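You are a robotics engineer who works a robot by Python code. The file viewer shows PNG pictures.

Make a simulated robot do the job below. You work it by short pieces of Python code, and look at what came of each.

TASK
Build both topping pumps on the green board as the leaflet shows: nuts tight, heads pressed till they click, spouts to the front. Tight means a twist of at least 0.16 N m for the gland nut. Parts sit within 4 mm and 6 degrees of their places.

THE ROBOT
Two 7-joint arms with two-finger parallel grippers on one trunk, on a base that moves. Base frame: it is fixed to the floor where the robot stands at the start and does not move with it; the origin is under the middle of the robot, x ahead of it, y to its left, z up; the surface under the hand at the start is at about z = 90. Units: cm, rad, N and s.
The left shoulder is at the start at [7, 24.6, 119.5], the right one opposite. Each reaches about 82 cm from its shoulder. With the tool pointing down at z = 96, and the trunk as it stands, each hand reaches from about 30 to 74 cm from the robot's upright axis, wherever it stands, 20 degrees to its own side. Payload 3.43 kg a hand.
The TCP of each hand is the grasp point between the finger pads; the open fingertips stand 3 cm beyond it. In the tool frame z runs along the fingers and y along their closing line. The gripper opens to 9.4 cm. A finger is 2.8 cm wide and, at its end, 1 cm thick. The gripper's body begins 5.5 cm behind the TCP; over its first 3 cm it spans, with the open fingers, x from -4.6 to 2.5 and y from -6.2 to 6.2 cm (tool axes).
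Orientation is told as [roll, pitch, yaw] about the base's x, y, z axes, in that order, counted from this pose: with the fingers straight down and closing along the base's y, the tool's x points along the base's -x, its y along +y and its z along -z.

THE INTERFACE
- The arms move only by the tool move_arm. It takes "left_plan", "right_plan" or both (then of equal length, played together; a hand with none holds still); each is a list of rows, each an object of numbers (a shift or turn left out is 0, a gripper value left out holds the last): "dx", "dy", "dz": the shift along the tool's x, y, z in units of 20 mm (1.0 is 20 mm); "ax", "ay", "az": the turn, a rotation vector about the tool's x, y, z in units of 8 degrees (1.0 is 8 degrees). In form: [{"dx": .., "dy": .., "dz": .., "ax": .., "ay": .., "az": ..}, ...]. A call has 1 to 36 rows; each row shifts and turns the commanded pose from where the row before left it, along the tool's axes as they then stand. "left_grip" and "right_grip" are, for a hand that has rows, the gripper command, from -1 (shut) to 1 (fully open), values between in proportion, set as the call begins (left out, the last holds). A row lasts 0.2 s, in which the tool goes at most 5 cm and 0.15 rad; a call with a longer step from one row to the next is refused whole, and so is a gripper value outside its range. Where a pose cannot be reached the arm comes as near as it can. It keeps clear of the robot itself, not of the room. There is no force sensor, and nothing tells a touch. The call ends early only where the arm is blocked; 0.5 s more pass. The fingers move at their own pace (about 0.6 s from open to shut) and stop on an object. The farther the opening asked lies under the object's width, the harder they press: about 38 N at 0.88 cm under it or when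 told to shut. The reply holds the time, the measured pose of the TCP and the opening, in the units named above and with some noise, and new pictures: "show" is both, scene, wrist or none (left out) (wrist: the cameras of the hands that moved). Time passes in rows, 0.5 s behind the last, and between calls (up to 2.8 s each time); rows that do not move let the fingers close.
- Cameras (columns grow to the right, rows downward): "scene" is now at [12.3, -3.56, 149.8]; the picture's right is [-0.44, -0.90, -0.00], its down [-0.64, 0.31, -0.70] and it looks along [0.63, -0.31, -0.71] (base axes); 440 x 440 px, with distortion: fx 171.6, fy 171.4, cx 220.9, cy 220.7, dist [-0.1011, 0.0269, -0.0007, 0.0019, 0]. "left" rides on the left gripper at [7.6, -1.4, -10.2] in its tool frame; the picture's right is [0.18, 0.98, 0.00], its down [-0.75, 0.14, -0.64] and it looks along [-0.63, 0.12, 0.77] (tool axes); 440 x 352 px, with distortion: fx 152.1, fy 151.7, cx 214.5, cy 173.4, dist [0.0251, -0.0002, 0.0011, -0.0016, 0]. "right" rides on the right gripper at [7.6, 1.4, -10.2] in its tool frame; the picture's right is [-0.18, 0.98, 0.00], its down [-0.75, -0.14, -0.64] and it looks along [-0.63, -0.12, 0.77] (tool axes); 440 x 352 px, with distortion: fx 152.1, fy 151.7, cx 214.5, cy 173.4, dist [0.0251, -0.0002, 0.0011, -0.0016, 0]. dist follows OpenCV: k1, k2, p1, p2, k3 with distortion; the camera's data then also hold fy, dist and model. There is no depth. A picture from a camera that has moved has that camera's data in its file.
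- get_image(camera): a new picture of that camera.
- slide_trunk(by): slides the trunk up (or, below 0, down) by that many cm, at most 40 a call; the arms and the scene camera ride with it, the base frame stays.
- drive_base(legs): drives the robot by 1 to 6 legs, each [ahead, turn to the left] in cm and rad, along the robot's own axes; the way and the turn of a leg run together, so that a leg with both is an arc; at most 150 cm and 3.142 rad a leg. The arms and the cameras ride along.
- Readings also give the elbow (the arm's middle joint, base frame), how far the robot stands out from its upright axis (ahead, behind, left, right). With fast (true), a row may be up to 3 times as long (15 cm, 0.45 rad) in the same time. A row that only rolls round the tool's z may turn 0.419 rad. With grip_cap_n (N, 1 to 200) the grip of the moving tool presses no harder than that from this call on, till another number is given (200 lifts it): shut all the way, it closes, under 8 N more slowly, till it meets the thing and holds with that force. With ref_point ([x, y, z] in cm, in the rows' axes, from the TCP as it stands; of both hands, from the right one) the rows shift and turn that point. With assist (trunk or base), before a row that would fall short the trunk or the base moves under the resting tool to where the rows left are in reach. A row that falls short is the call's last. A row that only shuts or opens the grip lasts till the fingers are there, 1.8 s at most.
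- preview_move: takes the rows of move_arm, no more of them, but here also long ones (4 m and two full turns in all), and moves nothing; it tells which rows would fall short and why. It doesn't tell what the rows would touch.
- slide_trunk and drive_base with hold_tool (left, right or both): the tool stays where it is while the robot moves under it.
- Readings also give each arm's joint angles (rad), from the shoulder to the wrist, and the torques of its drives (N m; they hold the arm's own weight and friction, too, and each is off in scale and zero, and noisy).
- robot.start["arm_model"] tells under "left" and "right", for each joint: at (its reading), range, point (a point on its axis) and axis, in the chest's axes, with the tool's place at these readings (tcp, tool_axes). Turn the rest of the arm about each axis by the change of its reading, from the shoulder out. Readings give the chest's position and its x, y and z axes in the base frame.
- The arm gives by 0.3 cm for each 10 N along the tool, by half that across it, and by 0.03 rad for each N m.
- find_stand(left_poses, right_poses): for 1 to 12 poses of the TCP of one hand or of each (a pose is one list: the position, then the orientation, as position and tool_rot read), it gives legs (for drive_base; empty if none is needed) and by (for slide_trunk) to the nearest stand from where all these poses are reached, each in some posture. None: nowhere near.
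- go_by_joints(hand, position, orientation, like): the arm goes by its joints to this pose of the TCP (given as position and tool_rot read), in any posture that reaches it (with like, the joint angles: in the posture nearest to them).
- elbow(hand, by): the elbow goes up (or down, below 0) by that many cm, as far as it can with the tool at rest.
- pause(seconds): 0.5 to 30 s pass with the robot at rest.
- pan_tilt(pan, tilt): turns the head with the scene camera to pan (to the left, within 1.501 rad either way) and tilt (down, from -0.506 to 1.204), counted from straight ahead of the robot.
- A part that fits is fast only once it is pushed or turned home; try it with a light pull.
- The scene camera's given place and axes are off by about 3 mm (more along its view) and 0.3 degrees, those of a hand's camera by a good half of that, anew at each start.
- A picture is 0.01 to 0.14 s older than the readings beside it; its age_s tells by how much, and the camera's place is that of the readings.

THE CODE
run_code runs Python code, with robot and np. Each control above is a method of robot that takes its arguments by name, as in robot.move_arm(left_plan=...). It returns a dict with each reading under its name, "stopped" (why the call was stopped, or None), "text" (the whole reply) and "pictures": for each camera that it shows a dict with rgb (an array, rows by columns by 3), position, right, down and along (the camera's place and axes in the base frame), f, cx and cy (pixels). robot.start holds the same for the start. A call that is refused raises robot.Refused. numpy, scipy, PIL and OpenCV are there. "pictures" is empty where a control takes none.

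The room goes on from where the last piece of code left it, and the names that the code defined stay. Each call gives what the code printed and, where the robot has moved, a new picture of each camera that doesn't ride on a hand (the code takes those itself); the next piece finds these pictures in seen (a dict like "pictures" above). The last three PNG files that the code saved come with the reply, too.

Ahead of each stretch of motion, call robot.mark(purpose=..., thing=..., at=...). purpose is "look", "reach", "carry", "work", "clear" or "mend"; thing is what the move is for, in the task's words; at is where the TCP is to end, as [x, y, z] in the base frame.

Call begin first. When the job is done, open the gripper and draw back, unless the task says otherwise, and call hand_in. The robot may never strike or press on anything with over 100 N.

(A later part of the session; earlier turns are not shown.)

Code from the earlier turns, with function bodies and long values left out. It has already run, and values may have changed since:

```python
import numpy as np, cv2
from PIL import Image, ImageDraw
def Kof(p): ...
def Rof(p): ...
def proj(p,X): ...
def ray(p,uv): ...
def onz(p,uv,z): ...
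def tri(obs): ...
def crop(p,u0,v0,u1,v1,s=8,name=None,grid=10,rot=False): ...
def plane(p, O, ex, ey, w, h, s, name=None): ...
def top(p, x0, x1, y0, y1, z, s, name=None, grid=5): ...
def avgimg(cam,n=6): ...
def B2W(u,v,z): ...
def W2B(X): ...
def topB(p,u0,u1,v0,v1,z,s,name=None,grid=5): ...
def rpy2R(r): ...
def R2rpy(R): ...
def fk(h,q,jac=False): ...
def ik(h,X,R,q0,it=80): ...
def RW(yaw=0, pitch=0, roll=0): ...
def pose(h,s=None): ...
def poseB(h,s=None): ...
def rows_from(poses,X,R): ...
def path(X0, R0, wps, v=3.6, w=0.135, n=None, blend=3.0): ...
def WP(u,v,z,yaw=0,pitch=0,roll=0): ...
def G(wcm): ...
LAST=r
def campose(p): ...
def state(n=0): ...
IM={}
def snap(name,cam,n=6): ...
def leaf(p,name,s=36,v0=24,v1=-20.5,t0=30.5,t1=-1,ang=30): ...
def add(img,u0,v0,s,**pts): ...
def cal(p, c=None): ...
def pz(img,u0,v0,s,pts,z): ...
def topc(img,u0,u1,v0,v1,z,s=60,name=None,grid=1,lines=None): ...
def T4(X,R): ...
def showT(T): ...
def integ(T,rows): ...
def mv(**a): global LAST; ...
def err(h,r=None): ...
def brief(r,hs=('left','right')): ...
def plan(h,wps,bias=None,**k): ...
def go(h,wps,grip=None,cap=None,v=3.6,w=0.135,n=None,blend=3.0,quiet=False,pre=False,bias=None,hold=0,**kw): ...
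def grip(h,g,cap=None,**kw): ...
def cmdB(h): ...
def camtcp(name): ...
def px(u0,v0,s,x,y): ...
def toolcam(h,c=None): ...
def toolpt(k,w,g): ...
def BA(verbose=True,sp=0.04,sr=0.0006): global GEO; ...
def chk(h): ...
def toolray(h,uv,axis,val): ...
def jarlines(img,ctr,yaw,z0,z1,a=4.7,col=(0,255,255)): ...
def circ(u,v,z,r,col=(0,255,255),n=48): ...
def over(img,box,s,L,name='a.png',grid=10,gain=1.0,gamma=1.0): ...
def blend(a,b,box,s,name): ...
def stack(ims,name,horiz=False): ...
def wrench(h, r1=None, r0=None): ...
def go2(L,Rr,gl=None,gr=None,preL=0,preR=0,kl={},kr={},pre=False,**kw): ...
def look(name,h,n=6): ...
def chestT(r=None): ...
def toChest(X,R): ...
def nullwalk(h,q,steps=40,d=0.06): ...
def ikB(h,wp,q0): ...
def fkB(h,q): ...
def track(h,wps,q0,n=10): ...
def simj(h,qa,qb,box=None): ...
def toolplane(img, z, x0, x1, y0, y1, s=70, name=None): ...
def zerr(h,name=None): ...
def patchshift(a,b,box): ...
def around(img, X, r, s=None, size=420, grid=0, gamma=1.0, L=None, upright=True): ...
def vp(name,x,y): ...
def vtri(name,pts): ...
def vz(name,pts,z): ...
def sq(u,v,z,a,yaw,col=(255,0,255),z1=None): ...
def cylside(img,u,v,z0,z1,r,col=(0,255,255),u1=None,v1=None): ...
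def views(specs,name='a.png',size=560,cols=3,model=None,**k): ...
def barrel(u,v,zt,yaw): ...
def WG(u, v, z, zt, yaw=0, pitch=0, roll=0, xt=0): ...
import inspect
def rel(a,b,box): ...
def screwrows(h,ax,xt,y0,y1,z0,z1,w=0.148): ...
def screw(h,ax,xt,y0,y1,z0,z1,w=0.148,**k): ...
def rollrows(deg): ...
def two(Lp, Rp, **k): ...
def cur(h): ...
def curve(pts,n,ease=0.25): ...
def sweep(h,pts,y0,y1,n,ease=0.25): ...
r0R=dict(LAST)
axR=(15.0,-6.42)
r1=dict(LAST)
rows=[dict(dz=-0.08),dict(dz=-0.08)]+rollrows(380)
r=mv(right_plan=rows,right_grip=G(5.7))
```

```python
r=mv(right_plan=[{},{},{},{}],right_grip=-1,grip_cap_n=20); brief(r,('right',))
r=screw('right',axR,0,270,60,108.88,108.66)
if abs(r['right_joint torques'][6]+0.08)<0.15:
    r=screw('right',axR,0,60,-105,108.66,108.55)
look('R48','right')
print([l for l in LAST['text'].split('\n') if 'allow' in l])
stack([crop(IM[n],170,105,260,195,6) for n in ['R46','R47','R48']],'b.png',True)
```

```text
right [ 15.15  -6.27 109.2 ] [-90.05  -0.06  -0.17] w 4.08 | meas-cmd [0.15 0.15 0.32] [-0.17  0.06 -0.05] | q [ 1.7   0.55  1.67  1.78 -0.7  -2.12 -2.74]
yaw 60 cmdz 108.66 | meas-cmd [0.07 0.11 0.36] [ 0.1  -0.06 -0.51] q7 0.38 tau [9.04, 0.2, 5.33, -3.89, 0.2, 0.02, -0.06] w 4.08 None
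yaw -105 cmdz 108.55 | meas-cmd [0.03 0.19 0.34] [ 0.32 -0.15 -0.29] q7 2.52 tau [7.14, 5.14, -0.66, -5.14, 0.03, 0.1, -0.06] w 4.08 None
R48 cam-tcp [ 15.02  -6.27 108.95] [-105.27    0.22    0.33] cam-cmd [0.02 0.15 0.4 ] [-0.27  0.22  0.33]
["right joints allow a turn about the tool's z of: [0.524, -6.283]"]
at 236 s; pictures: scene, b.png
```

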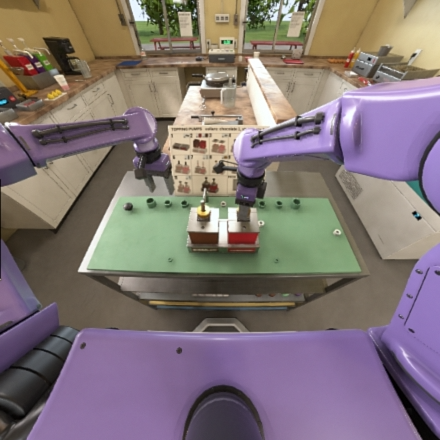

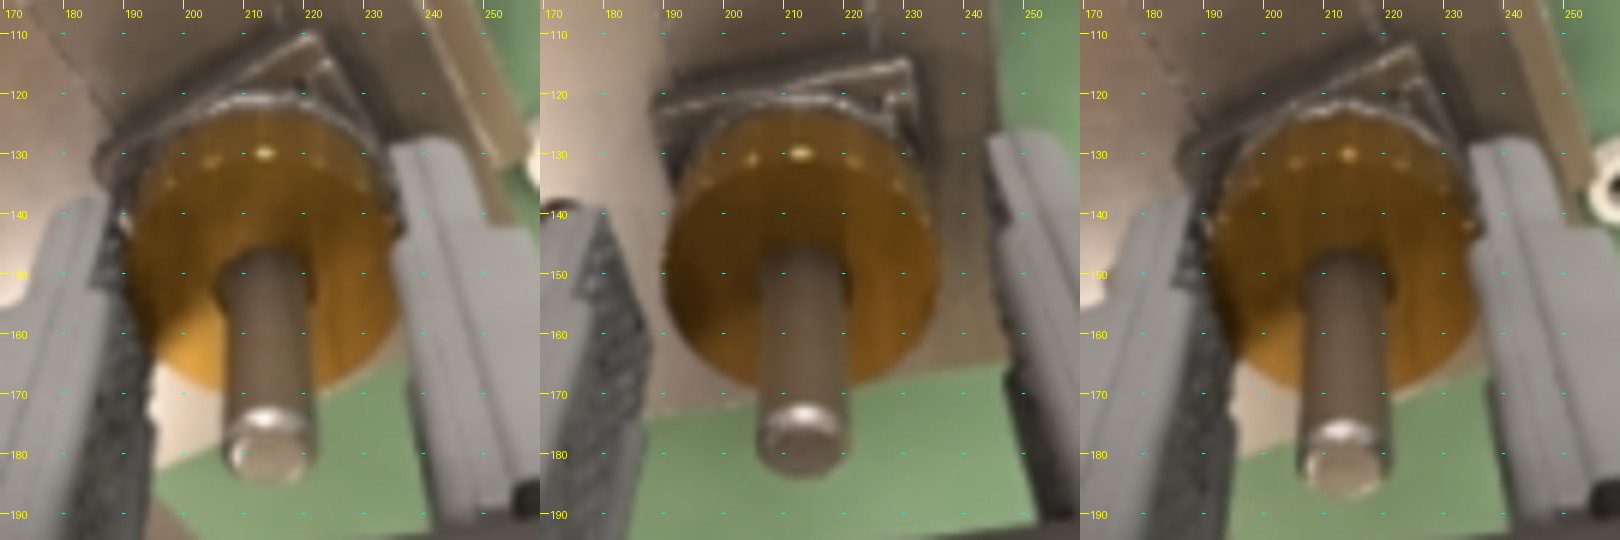

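```python
rows=[dict(dz=-0.03),{}]+rollrows(385)
r=mv(right_plan=rows,right_grip=G(5.7)); brief(r,('right',))
r=mv(right_plan=[{},{},{},{}],right_grip=-1,grip_cap_n=20); brief(r,('right',))
look('R49','right')
yR=280; zR=cmdB('right')[0][2]
for dy in (200,90,25,25,25,25):
    r=screw('right',axR,0,yR,yR-dy,zR,zR-0.24*dy/360-(0.05 if dy==200 else 0)); yR-=dy; zR=cmdB('right')[0][2]
    if abs(r['right_joint torques'][6]+0.07)>0.12 or r['stopped']: break
look('R50','right')
print([l for l in LAST['text'].split('\n') if 'allow' in l])
stack([crop(IM[n],170,105,260,195,6) for n in ['R48','R49','R50']],'b.png',True)
```

```text
right [ 14.99  -6.28 108.75] [-79.85  -0.04  -0.12] w 5.65 | meas-cmd [-0.01  0.14  0.14] [-0.12  0.04  0.15] | q [ 1.65  0.55  1.7   1.78 -0.72 -2.15 -2.89]
right [ 14.99  -6.29 108.75] [-79.97  -0.04  -0.12] w 4.11 | meas-cmd [-0.01  0.13  0.14] [-0.12  0.04  0.03] | q [ 1.65  0.55  1.7   1.78 -0.72 -2.15 -2.89]
R49 cam-tcp [ 14.98  -6.32 108.78] [-80.02  -0.16  -0.1 ] cam-cmd [-0.02  0.1   0.17] [-0.02 -0.16 -0.1 ]
yaw 80 cmdz 108.43 | meas-cmd [0.01 0.2  0.21] [ 0.34 -0.06 -0.34] q7 0.10 tau [9.25, 0.52, 5.37, -3.78, -0.06, -0.45, -0.06] w 4.11 None
yaw -10 cmdz 108.37 | meas-cmd [0.12 0.03 0.32] [ 0.03 -0.18 -0.07] q7 1.30 tau [7.95, 1.98, 2.46, -4.69, -0.08, -0.01, -0.05] w 4.11 None
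yaw -35 cmdz 108.35 | meas-cmd [0.12 0.02 0.33] [-0.01 -0.21 -0.16] q7 1.63 tau [7.85, 2.54, 2.8, -5.41, 0.26, 0.41, -0.08] w 4.11 None
yaw -60 cmdz 108.33 | meas-cmd [0.08 0.07 0.16] [-0.23 -0.07  0.2 ] q7 1.95 tau [7.68, 3.48, 1.46, -5.67, 0.3, 0.44, 0.14] w 4.11 None
R50 cam-tcp [ 14.91  -6.39 108.54] [-59.79   0.07  -0.12] cam-cmd [-0.09  0.03  0.21] [ 0.21  0.07 -0.12]
["right joints allow a turn about the tool's z of: [1.222, -6.283]"]
at 253 s; pictures: scene, b.png
```

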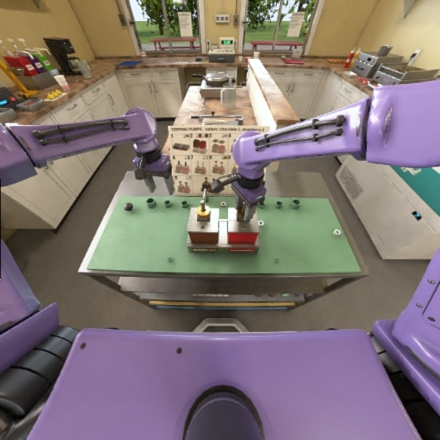

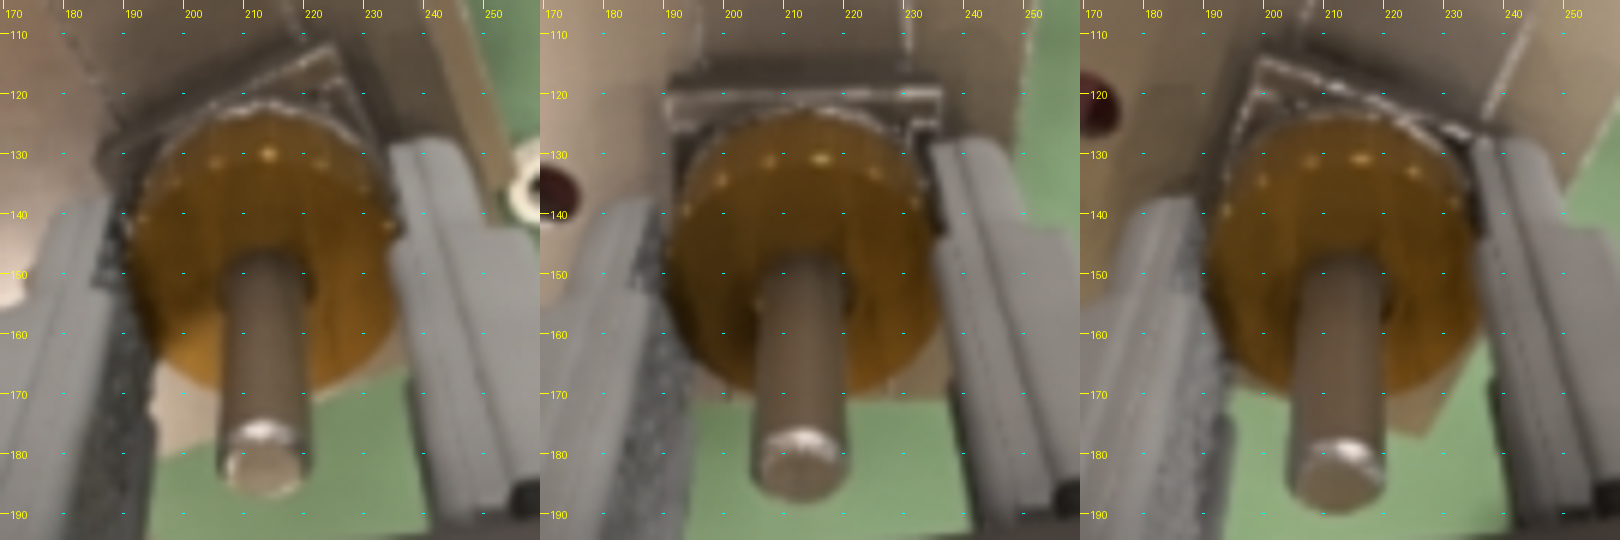

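```python
r=screw('right',axR,0,yR,yR-13,zR,zR-0.01); yR-=13; zR-=0.01
look('R51','right')
stack([crop(IM[n],170,105,260,195,6) for n in ['R50','R51']],'b.png',True)
print([robot.get_image(camera='right').get('right_joint torques',[0]*7)[6] for i in range(4)])
```

```text
yaw -73 cmdz 108.32 | meas-cmd [0.07 0.02 0.15] [-0.05 -0.02  0.65] q7 2.11 tau [7.72, 4.23, 0.34, -5.69, 0.27, 0.37, 0.25] w 4.16 None
R51 cam-tcp [ 14.84  -6.35 108.52] [-72.46   0.03  -0.1 ] cam-cmd [-0.16  0.07  0.2 ] [ 0.54  0.03 -0.1 ]
[0, 0, 0, 0]
at 253 s; pictures: scene, b.png
```

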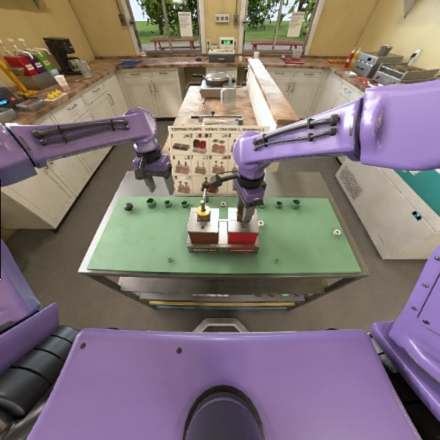

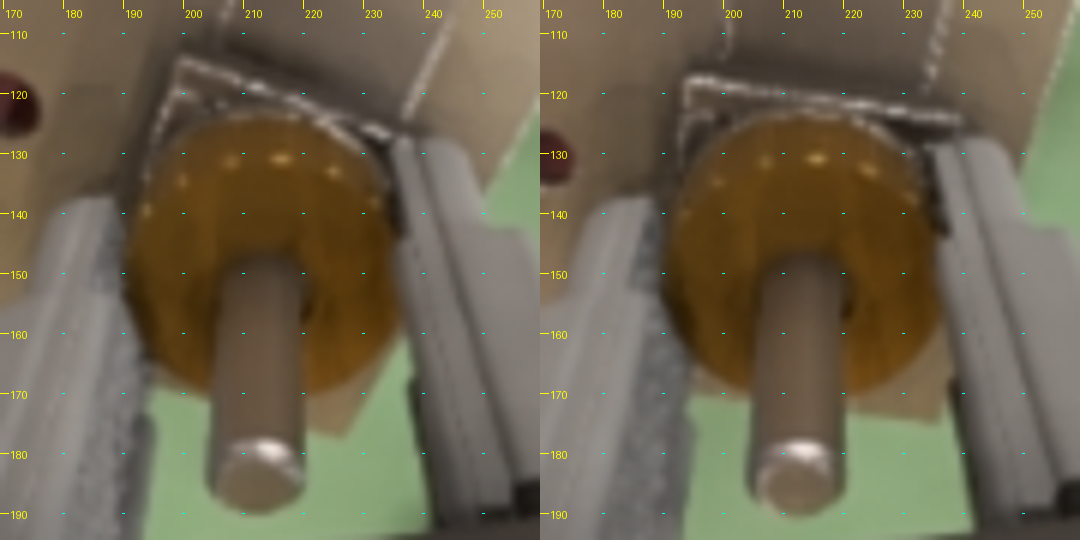

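```python
def best(X,k=8,cams=('left','right')):
    out=[]
    for n,p in IM.items():
        if p.get('cam') not in cams: continue
        try: c=cal(n)
        except Exception: continue
        d=B2W(*X)-c['position']; z=d@c['along']
        if z<=0: continue
        x=d@c['right']/z*152+214; y=d@c['down']/z*152+173
        if 5<x<435 and 5<y<(195 if 100<x<340 else 260): out.append((round(float(np.linalg.norm(d)),1),n,int(x),int(y)))
    return sorted(out)[:k]
for nm,X in dict(colA=(20.76,-15.2,92),colB=(30.8,0,92),colC=(16.5,-46.26,92),hL=(29.5,41.5,93),hR=(32,-12,93),sL=(32,7.8,98),sR=(32,-7.8,98)).items(): print(nm,best(X,14))
```

```text
colA [(17.6, 'R9', 68, 66), (17.7, 'R10', 70, 66), (21.0, 'R8', 101, 65), (26.7, 'L11', 113, 151), (26.7, 'L12', 114, 151), (28.4, 'L8', 121, 143), (28.9, 'R45', 149, 67), (29.5, 'L10', 125, 139), (30.2, 'R13', 173, 147), (30.3, 'R6', 122, 180), (30.6, 'L9', 128, 135), (30.6, 'R12', 173, 146), (31.0, 'L7', 130, 136), (31.1, 'R46', 264, 129)]
colB [(25.0, 'R33', 363, 95), (25.0, 'R34', 363, 95), (25.5, 'L38', 62, 98), (25.5, 'L39', 62, 98), (30.7, 'R47', 324, 26), (30.8, 'R27', 430, 78), (30.8, 'R28', 430, 78), (31.1, 'R49', 327, 52), (31.3, 'L50', 103, 42), (31.4, 'L51', 104, 41), (31.4, 'R51', 326, 71), (31.6, 'L49', 104, 44), (31.9, 'L60', 105, 84), (32.1, 'L56', 106, 84)]
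colC [(22.9, 'R3', 197, 163), (23.0, 'R2', 196, 163), (27.5, 'R8', 397, 103), (33.1, 'R14', 79, 6), (40.9, 'R1', 204, 124), (49.2, 'R13', 14, 153), (49.4, 'R12', 16, 152), (49.9, 'R21', 19, 149), (50.0, 'R11', 21, 148), (50.0, 'R20', 20, 148), (50.5, 'R26', 26, 147), (50.5, 'R32', 27, 147), (50.6, 'R19', 24, 146), (50.7, 'R25', 26, 147)]
hL [(25.3, 'L6', 166, 181), (26.8, 'L20', 273, 115), (26.8, 'L21', 273, 114), (26.8, 'L33', 338, 138), (26.9, 'L32', 338, 138), (26.9, 'L5b', 168, 173), (27.0, 'L5', 168, 173), (29.9, 'L19', 268, 107), (31.7, 'L39', 391, 151), (31.8, 'L38', 391, 151), (31.8, 'L4', 179, 154), (37.4, 'L62', 314, 139), (49.0, 'L18', 344, 197), (49.2, 'L17', 342, 196)]
hR [(19.5, 'R33', 254, 128), (19.5, 'R34', 254, 128), (23.0, 'R27', 316, 113), (23.0, 'R28', 316, 113), (31.0, 'R15', 354, 91), (31.2, 'R16', 354, 91), (31.6, 'R46', 332, 76), (31.8, 'R44', 331, 76), (31.9, 'R48', 329, 89), (33.0, 'R47', 316, 118), (33.5, 'R45', 115, 125), (33.5, 'R49', 306, 135), (33.9, 'R14', 337, 86), (33.9, 'R51', 298, 146)]
sL [(17.3, 'L38', 112, 146), (17.3, 'L39', 111, 146), (19.7, 'L3', 326, 6), (22.4, 'L32', 32, 126), (22.4, 'L33', 32, 126), (26.9, 'L54', 76, 78), (28.3, 'L50', 91, 114), (28.3, 'L51', 91, 113), (28.5, 'L53', 333, 119), (28.6, 'L49', 92, 115), (29.1, 'L28', 347, 258), (29.1, 'L29', 347, 257), (29.2, 'L60', 110, 148), (29.3, 'R50', 416, 40)]
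sR [(16.7, 'R33', 312, 143), (16.7, 'R34', 313, 143), (21.8, 'R27', 393, 123), (21.9, 'R28', 394, 124), (26.0, 'R46', 357, 44), (26.3, 'R44', 356, 43), (26.4, 'R48', 355, 61), (27.6, 'R47', 343, 101), (28.2, 'R49', 334, 124), (28.7, 'R43', 338, 44), (28.7, 'R51', 326, 139), (28.8, 'L56', 6, 9), (28.8, 'L59', 6, 10), (28.9, 'L58', 6, 10)]
at 253 s; pictures: none, as the robot has not moved
```

```python
views([(n,(30.8,0,92),3) for n in ['R33','L38','L51','L62','R51','L60']],'a.png',size=460,cols=3)
views([(n,(20.76,-15.2,92),3) for n in ['R9','R8','L11']]+[(n,(16.5,-46.26,92),3) for n in ['R3','R8','R14']],'b.png',size=460,cols=3)
views([(n,(29.5,41.5,93),4) for n in ['L6','L20','L33']]+[(n,(32,-12,93),4) for n in ['R33','R27','L62']],'c.png',size=460,cols=3,gamma=0.6)
```

```text
at 253 s; pictures: a.png, b.png, c.png
```

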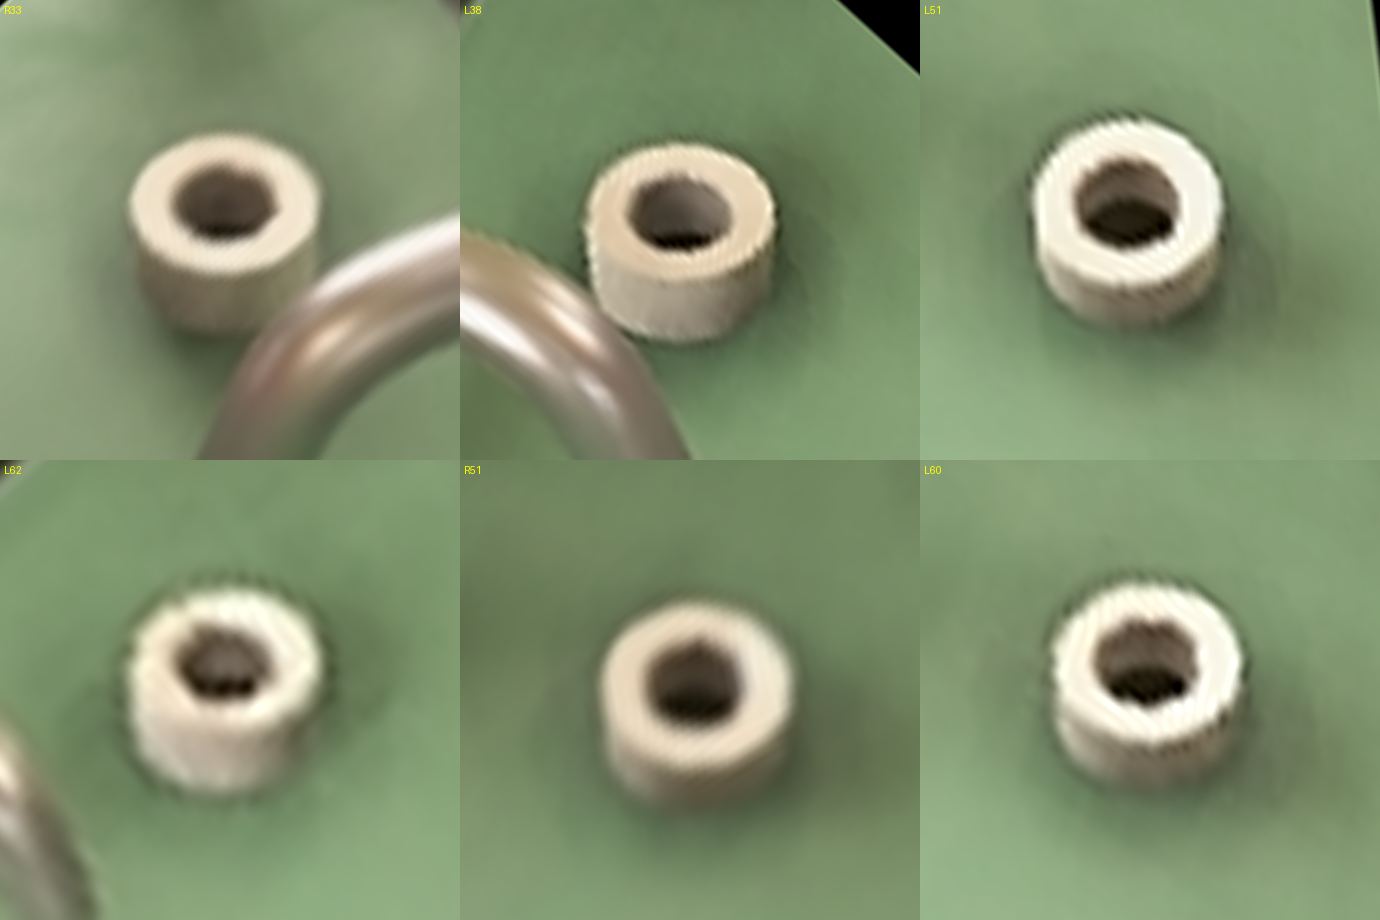

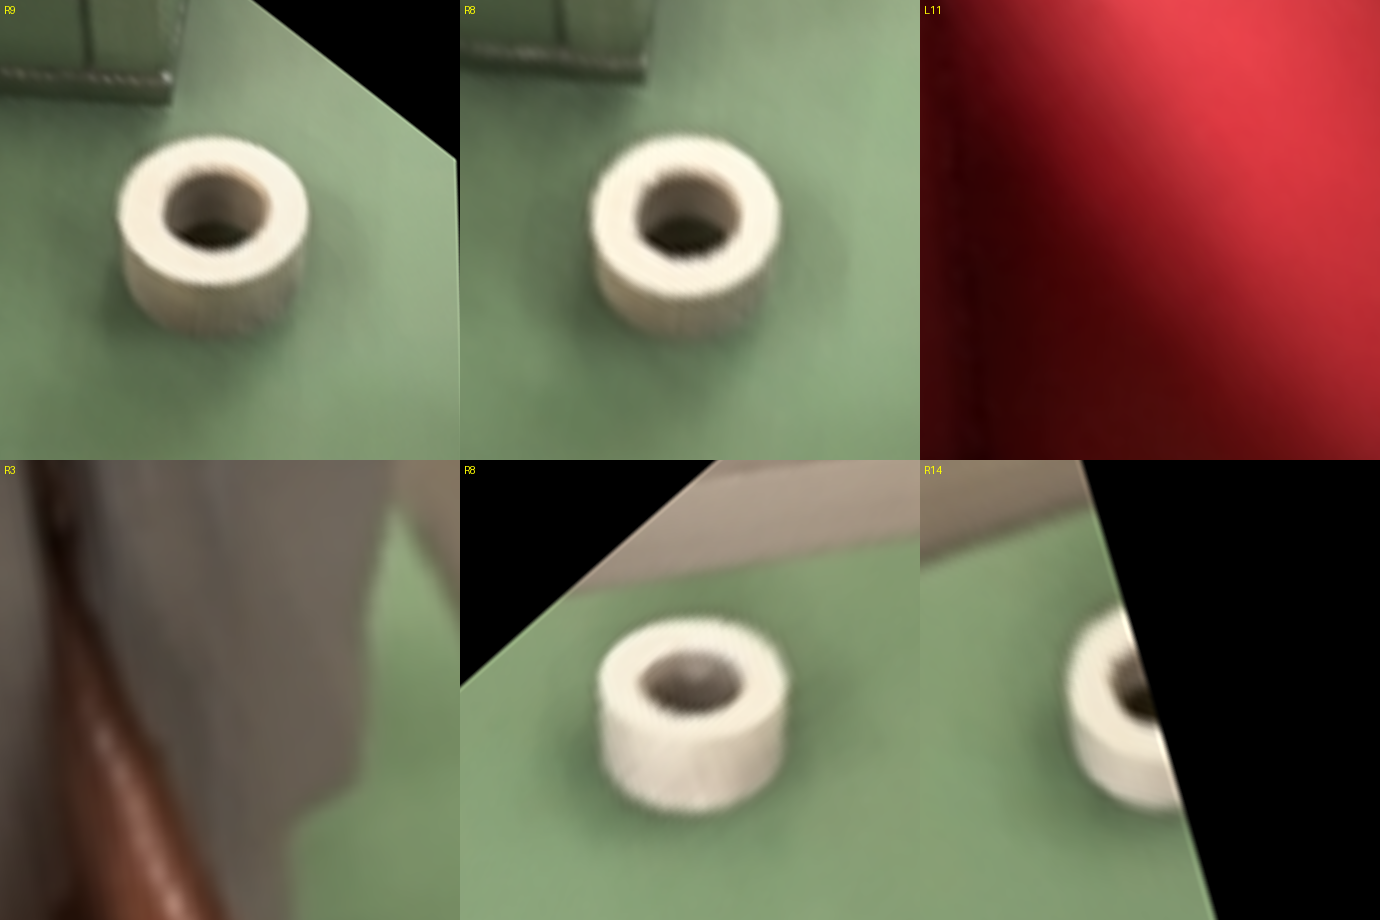

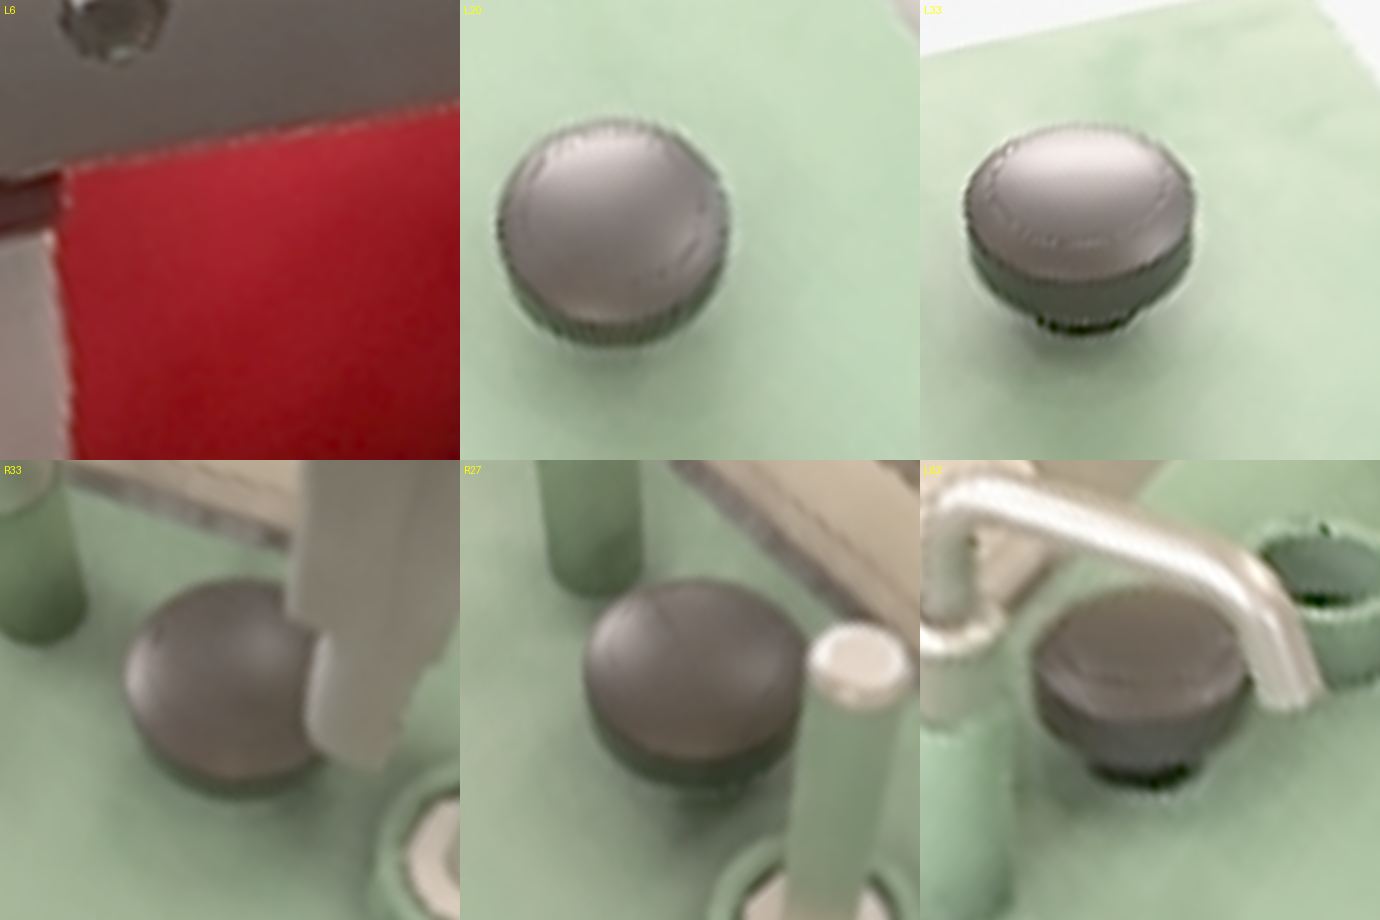

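```python
print(vtri('a.png',[(225,202),(680,212),(1128,202),(224,661),(695,684),(1147,660)]))
print(vtri('b.png',[(214,210),(687,215)]))
print(vtri('b.png',[(693,680),(1160,685)]))
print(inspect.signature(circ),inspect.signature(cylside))
views([(n,(31,7.8,97),7) for n in ['L38','L32','L54','L51','L60','L53']],'d.png',size=520,cols=3,gamma=0.8)
views([(n,(31,-7.8,97),7) for n in ['R33','R27','R46','R49','L62','R45']],'e.png',size=520,cols=3,gamma=0.8)
```

```text
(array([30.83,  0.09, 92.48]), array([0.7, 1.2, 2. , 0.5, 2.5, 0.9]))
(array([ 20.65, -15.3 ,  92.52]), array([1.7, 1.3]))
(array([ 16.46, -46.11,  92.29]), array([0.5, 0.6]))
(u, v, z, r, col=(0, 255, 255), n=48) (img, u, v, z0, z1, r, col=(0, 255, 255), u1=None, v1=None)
at 253 s; pictures: d.png, e.png
```

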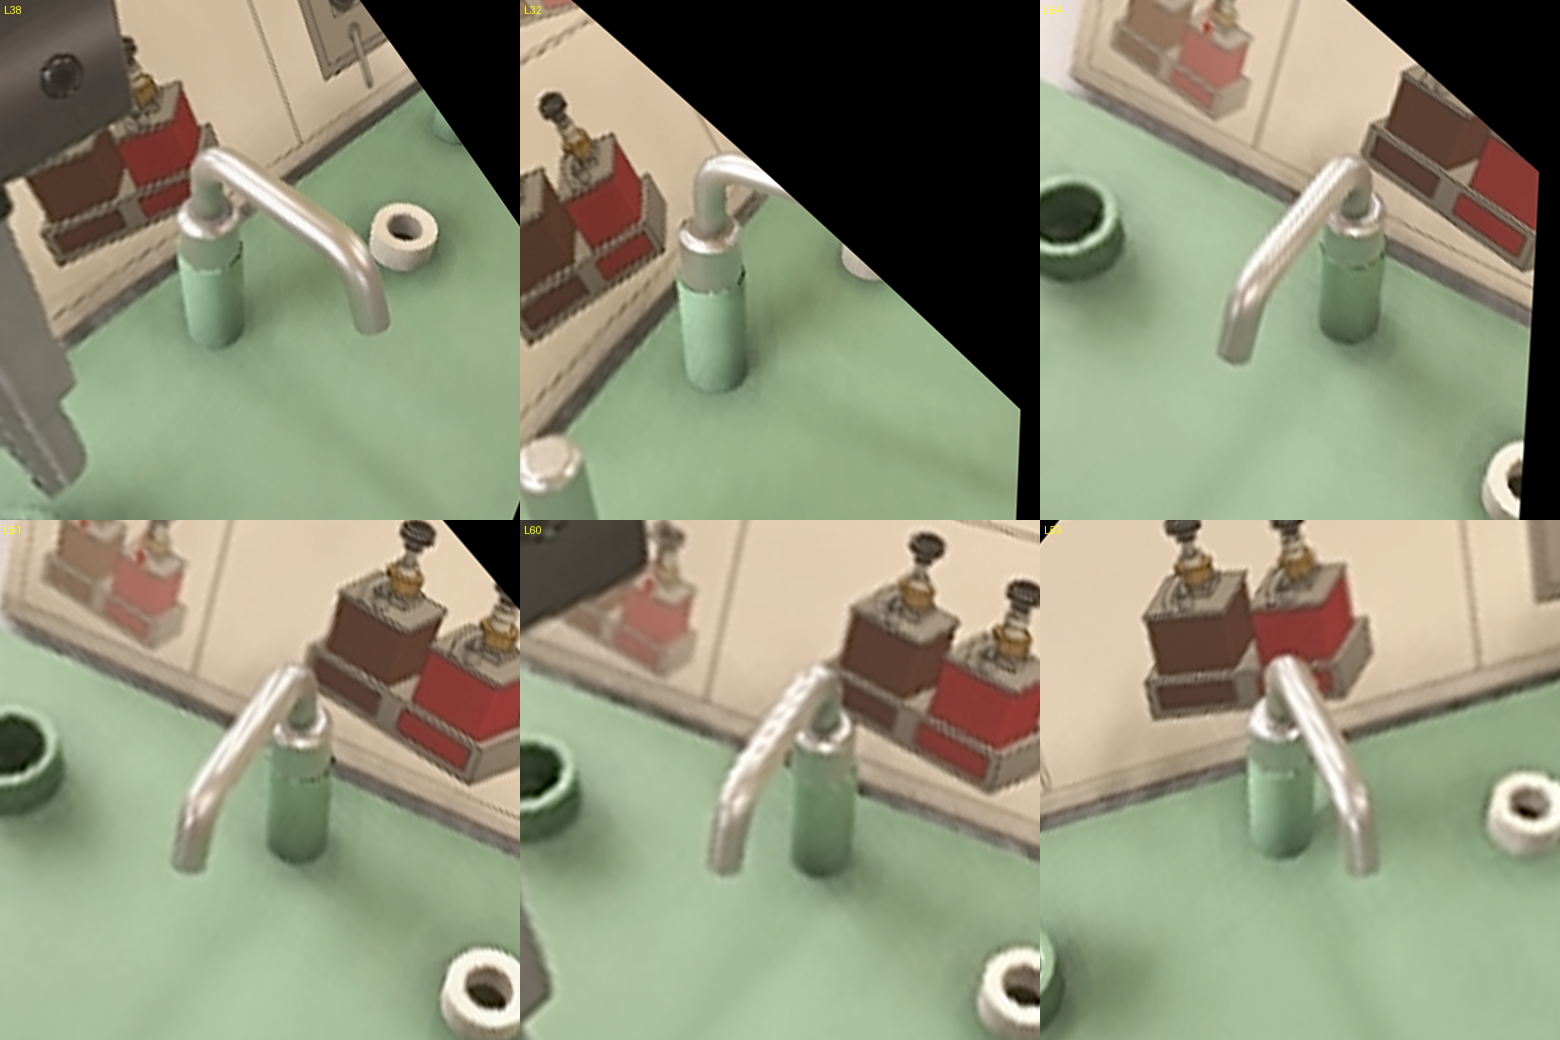

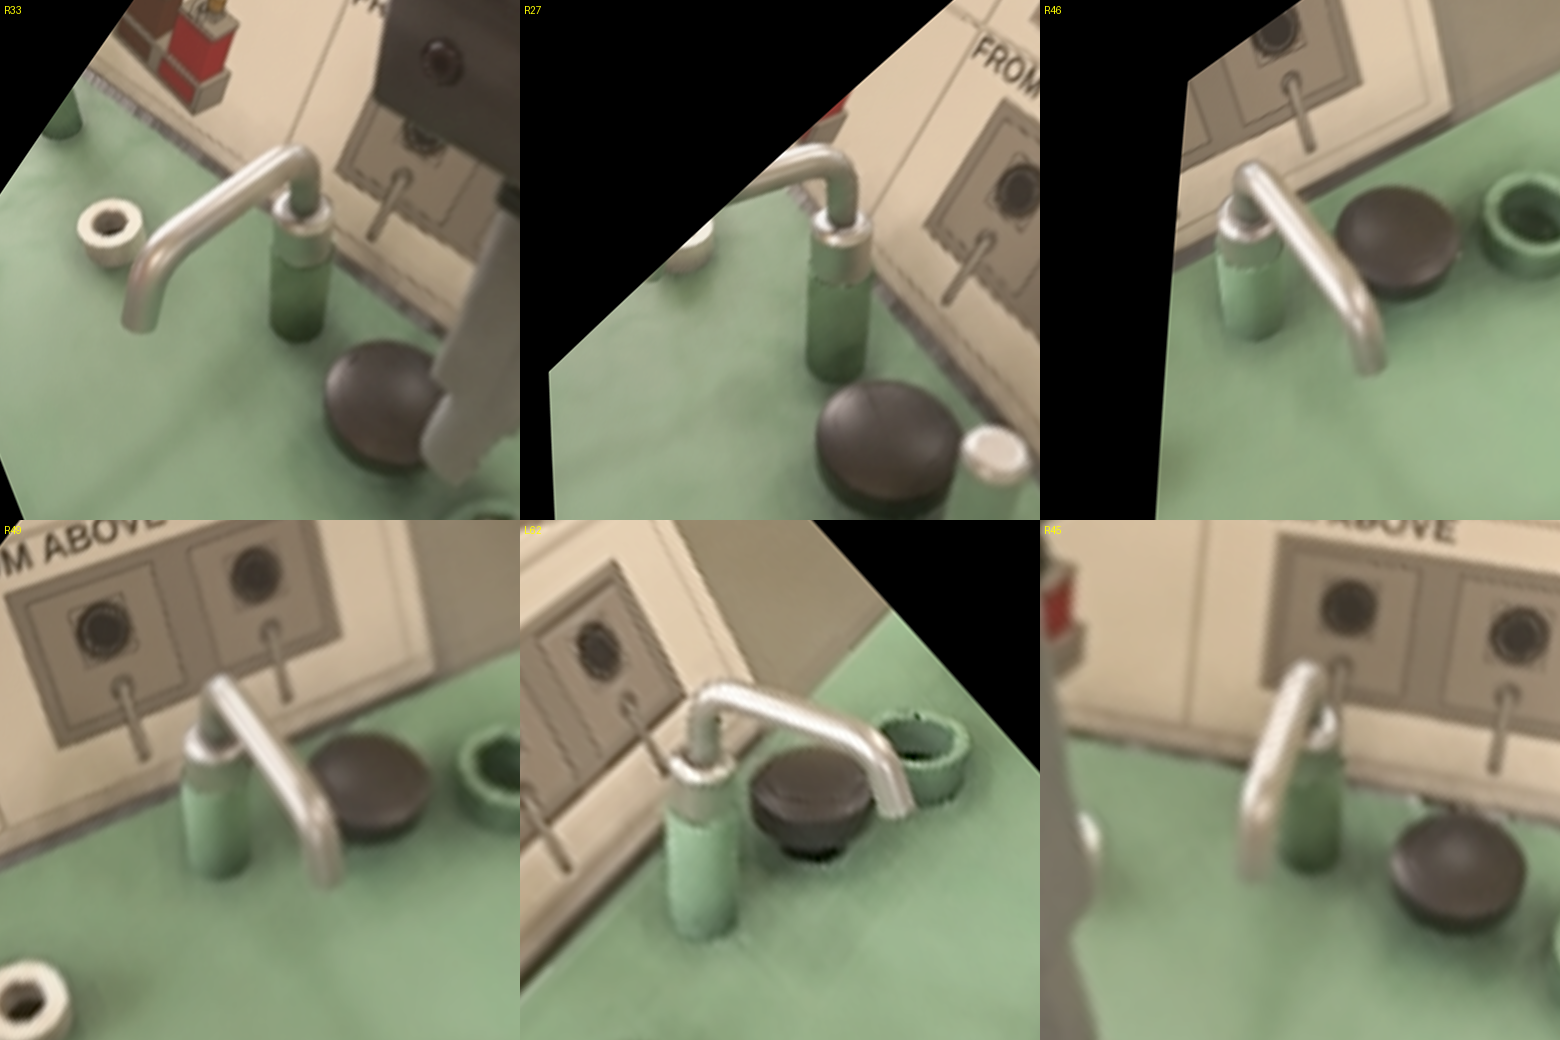

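```python
print('L sleeve top',vtri('d.png',[(209,213),(710,232),(1353,212),(302,720),(826,724),(1279,716)]))
print('L tip',vtri('d.png',[(373,325),(1235,354),(188,863),(724,866),(1363,868)]))
print('L knee1',vtri('d.png',[(209,163),(712,168),(1352,168),(298,675),(824,679),(1281,668)]))
print('L knee2',vtri('d.png',[(358,252),(1246,283),(199,794),(730,797),(1357,795)]))
print('R sleeve top',vtri('e.png',[(302,207),(841,225),(1246,218),(212,738),(702,765)]))
print('R tip',vtri('e.png',[(140,322),(1371,366),(327,879),(897,810),(1253,873)]))
print('R knee1',vtri('e.png',[(300,158),(838,158),(1248,174),(217,687),(707,692),(1307,672)]))
print('R knee2',vtri('e.png',[(152,252),(1359,297),(316,809),(875,748),(1259,800)]))
```

```text
L sleeve top (array([33.28,  7.6 , 97.08]), array([0.6, 0.8, 1.7, 1.6, 0.9, 0.3]))
L tip (array([27.42,  7.56, 97.53]), array([1.4, 1.5, 1.8, 0.4, 0.6]))
L knee1 (array([33.04,  7.6 , 99.16]), array([0.9, 0.9, 1.6, 2. , 0.6, 0.6]))
L knee2 (array([28.1 ,  7.59, 99.61]), array([1.5, 1.7, 1.6, 1.3, 1.1]))
R sleeve top (array([33.09, -7.33, 97.05]), array([0.9, 0.9, 1.8, 1.2, 0.4]))
R tip (array([27.27, -7.47, 97.46]), array([1.1, 1. , 1.2, 1. , 0.5]))
R knee1 (array([32.82, -7.43, 99.3 ]), array([0.4, 2.5, 2.1, 1.6, 1.1, 0.8]))
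R knee2 (array([28.02, -7.48, 99.36]), array([2.9, 0.8, 1.5, 1.4, 0.4]))
at 253 s; pictures: none, as the robot has not moved
```

```python
def sideplane(img,v,u0,u1,z0,z1,s=70):
    # plane v=const; right = +u, up = +z
    O=B2W(u0,v,z1); ex=B2W(1,0,0)-B2W(0,0,0)
    im=plane(cal(img),O,ex,[0,0,-1.],u1-u0,z1-z0,s); d=ImageDraw.Draw(im)
    for z in np.arange(np.ceil(z0),z1):
        d.text((2,(z1-z)*s-5),'%g'%z,fill=(255,0,0))
        for u in np.arange(np.ceil(u0),u1):
            a,b=(u-u0)*s,(z1-z)*s; d.line([a-2,b,a+2,b],fill=(255,0,255)); d.line([a,b-2,a,b+2],fill=(255,0,255))
    for u in np.arange(np.ceil(u0),u1): d.text(((u-u0)*s-6,2),'%g'%u,fill=(255,0,0))
    d.text((30,20),img,fill=(255,255,0))
    return im
stack([sideplane('L38',7.6,26,36,90,102),sideplane('L62',-7.42,26,36,90,102)],'a.png',True)
stack([sideplane('R33',-7.42,26,36,90,102),sideplane('L32',7.6,26,36,90,102)],'b.png',True)
def headmodel(u,v):
    return lambda i:[circ(u,v,91.2,1.0),circ(u,v,92.6,2.0,(255,0,0)),circ(u,v,93.6,2.0,(255,255,0))]
hv=[(n,(29.5,42,93),3) for n in ['L20','L33','L39','L19','L62','L4']]
views(hv,'c.png',size=460,cols=3,gamma=0.6)
```

```text
at 253 s; pictures: a.png, b.png, c.png
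```

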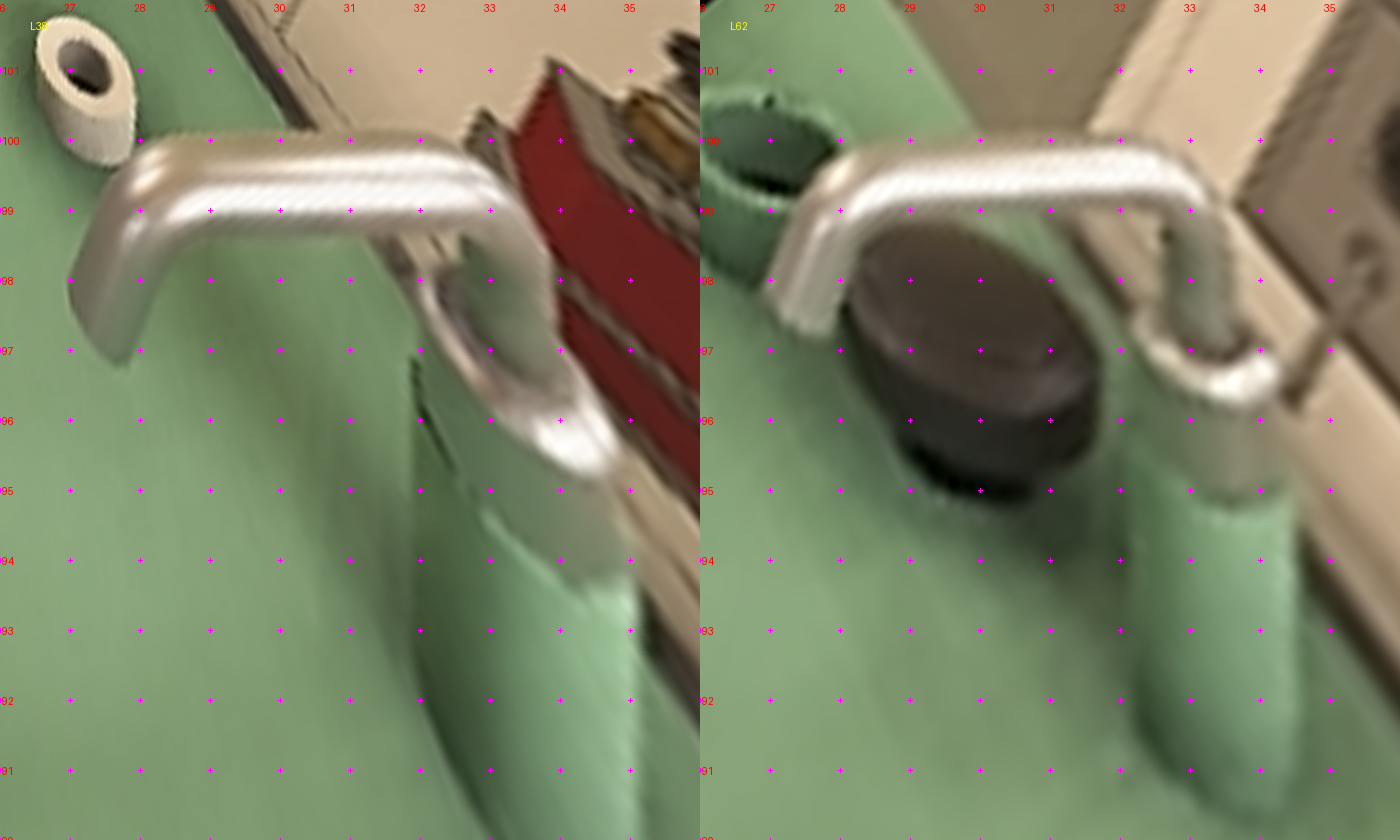

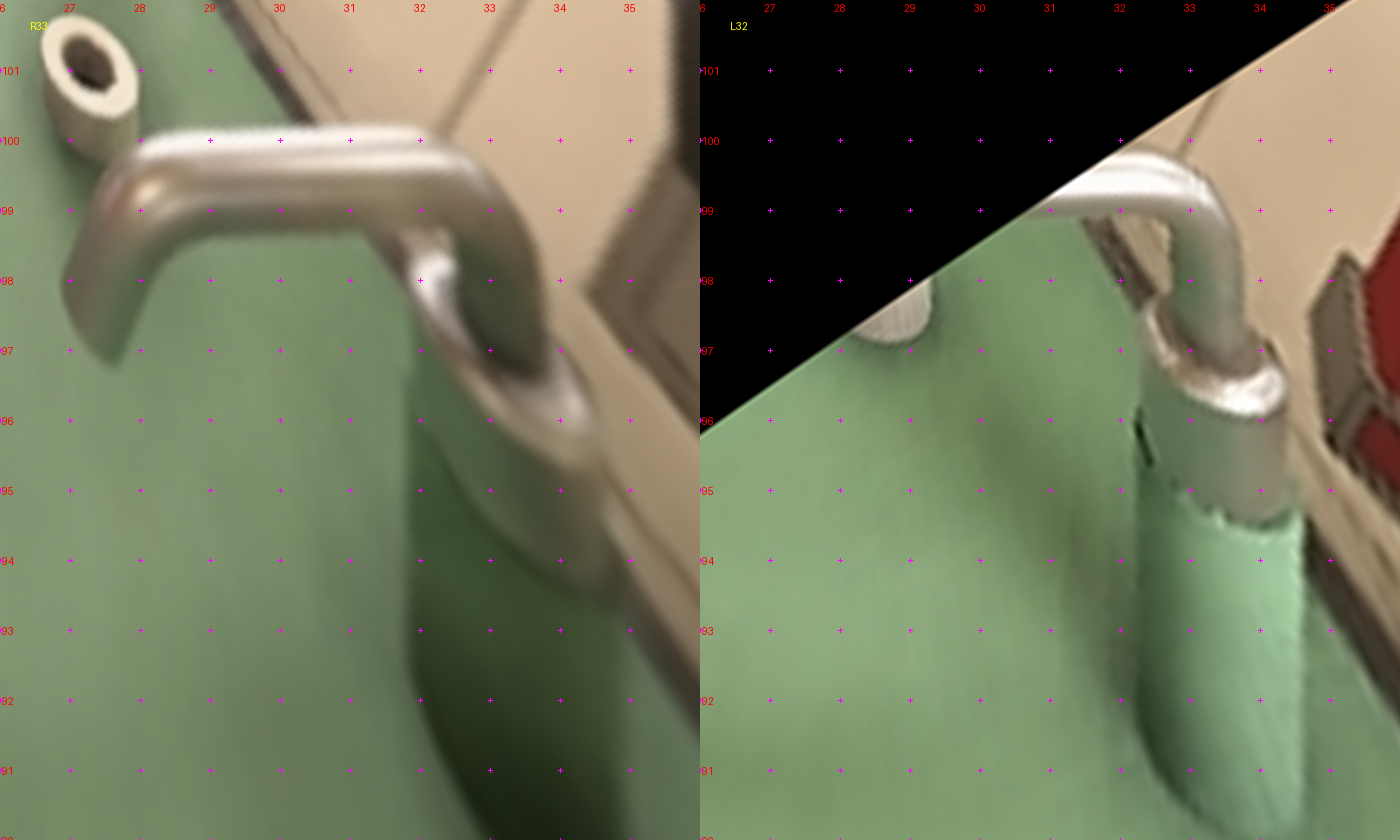

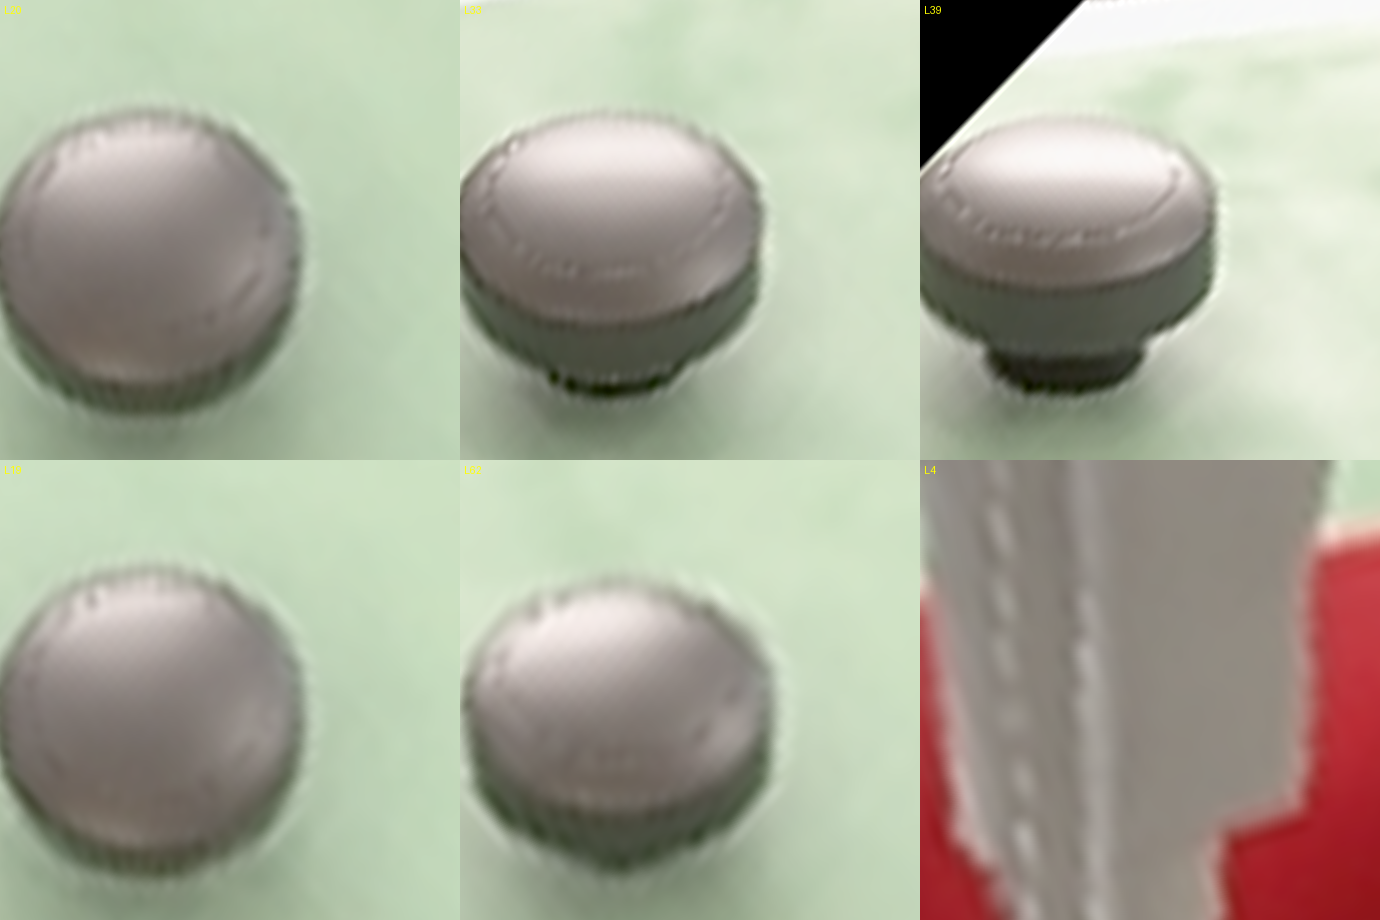

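```python
print(vtri('c.png',[(149,246),(612,217),(1066,203),(151,712),(621,702)]))
def hm(u,v,zs=(91.2,92.5,93.35,93.85),rs=(1.05,2.0,2.0,1.6)):
    return lambda i:[circ(u,v,z,r,c) for z,r,c in zip(zs,rs,[(0,255,255),(255,0,0),(255,255,0),(0,255,0)])]
views([(n,(30.4,42.3,93),3) for n in ['L20','L33','L39','L19','L62','L38']],'a.png',size=460,cols=3,gamma=0.6,model=hm(30.45,42.3))
views([(n,(32,-12,93),3) for n in ['R33','R27','R46','R49','L62','R45']],'b.png',size=460,cols=3,gamma=0.6,model=hm(32.1,-12.1))
```

```text
(array([28.38, 41.97, 93.57]), array([0.5, 0.6, 0.2, 0.3, 0.4]))
Traceback (most recent call last):
  File "code116", line 4, in <module>
    views([(n,(30.4,42.3,93),3) for n in ['L20','L33','L39','L19','L62','L38']],'a.png',size=460,cols=3,gamma=0.6,model=hm(30.45,42.3))
    ~~~~~^^^^^^^^^^^^^^^^^^^^^^^^^^^^^^^^^^^^^^^^^^^^^^^^^^^^^^^^^^^^^^^^^^^^^^^^^^^^^^^^^^^^^^^^^^^^^^^^^^^^^^^^^^^^^^^^^^^^^^^^^^^^^^
  File "code57", line 15, in views
    ims=[around(i,X,r,size=size,L=model(i) if model else None,**k) for i,X,r in specs]
         ~~~~~~^^^^^^^^^^^^^^^^^^^^^^^^^^^^^^^^^^^^^^^^^^^^^^^^^^^
  File "code55", line 9, in around
    for P,col in (L or []):
        ^^^^^
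ValueError: not enough values to unpack (expected 2, got 1)
at 253 s; pictures: none, as the robot has not moved
```

```python
def hm(u,v,zs=(91.2,92.6,93.55,94.0),rs=(1.05,2.0,2.0,1.6)):
    return lambda i:sum([circ(u,v,z,r,c) for z,r,c in zip(zs,rs,[(0,255,255),(255,0,0),(255,255,0),(0,255,0)])],[])
views([(n,(28.4,42,93),3) for n in ['L20','L33','L39','L19','L62','L38']],'a.png',size=460,cols=3,gamma=0.6,model=hm(28.38,41.97))
views([(n,(32,-12,93),3) for n in ['R33','R27','R46','R49','L62','R45']],'b.png',size=460,cols=3,gamma=0.6,model=hm(32.1,-12.1))
```

```text
at 253 s; pictures: a.png, b.png
```

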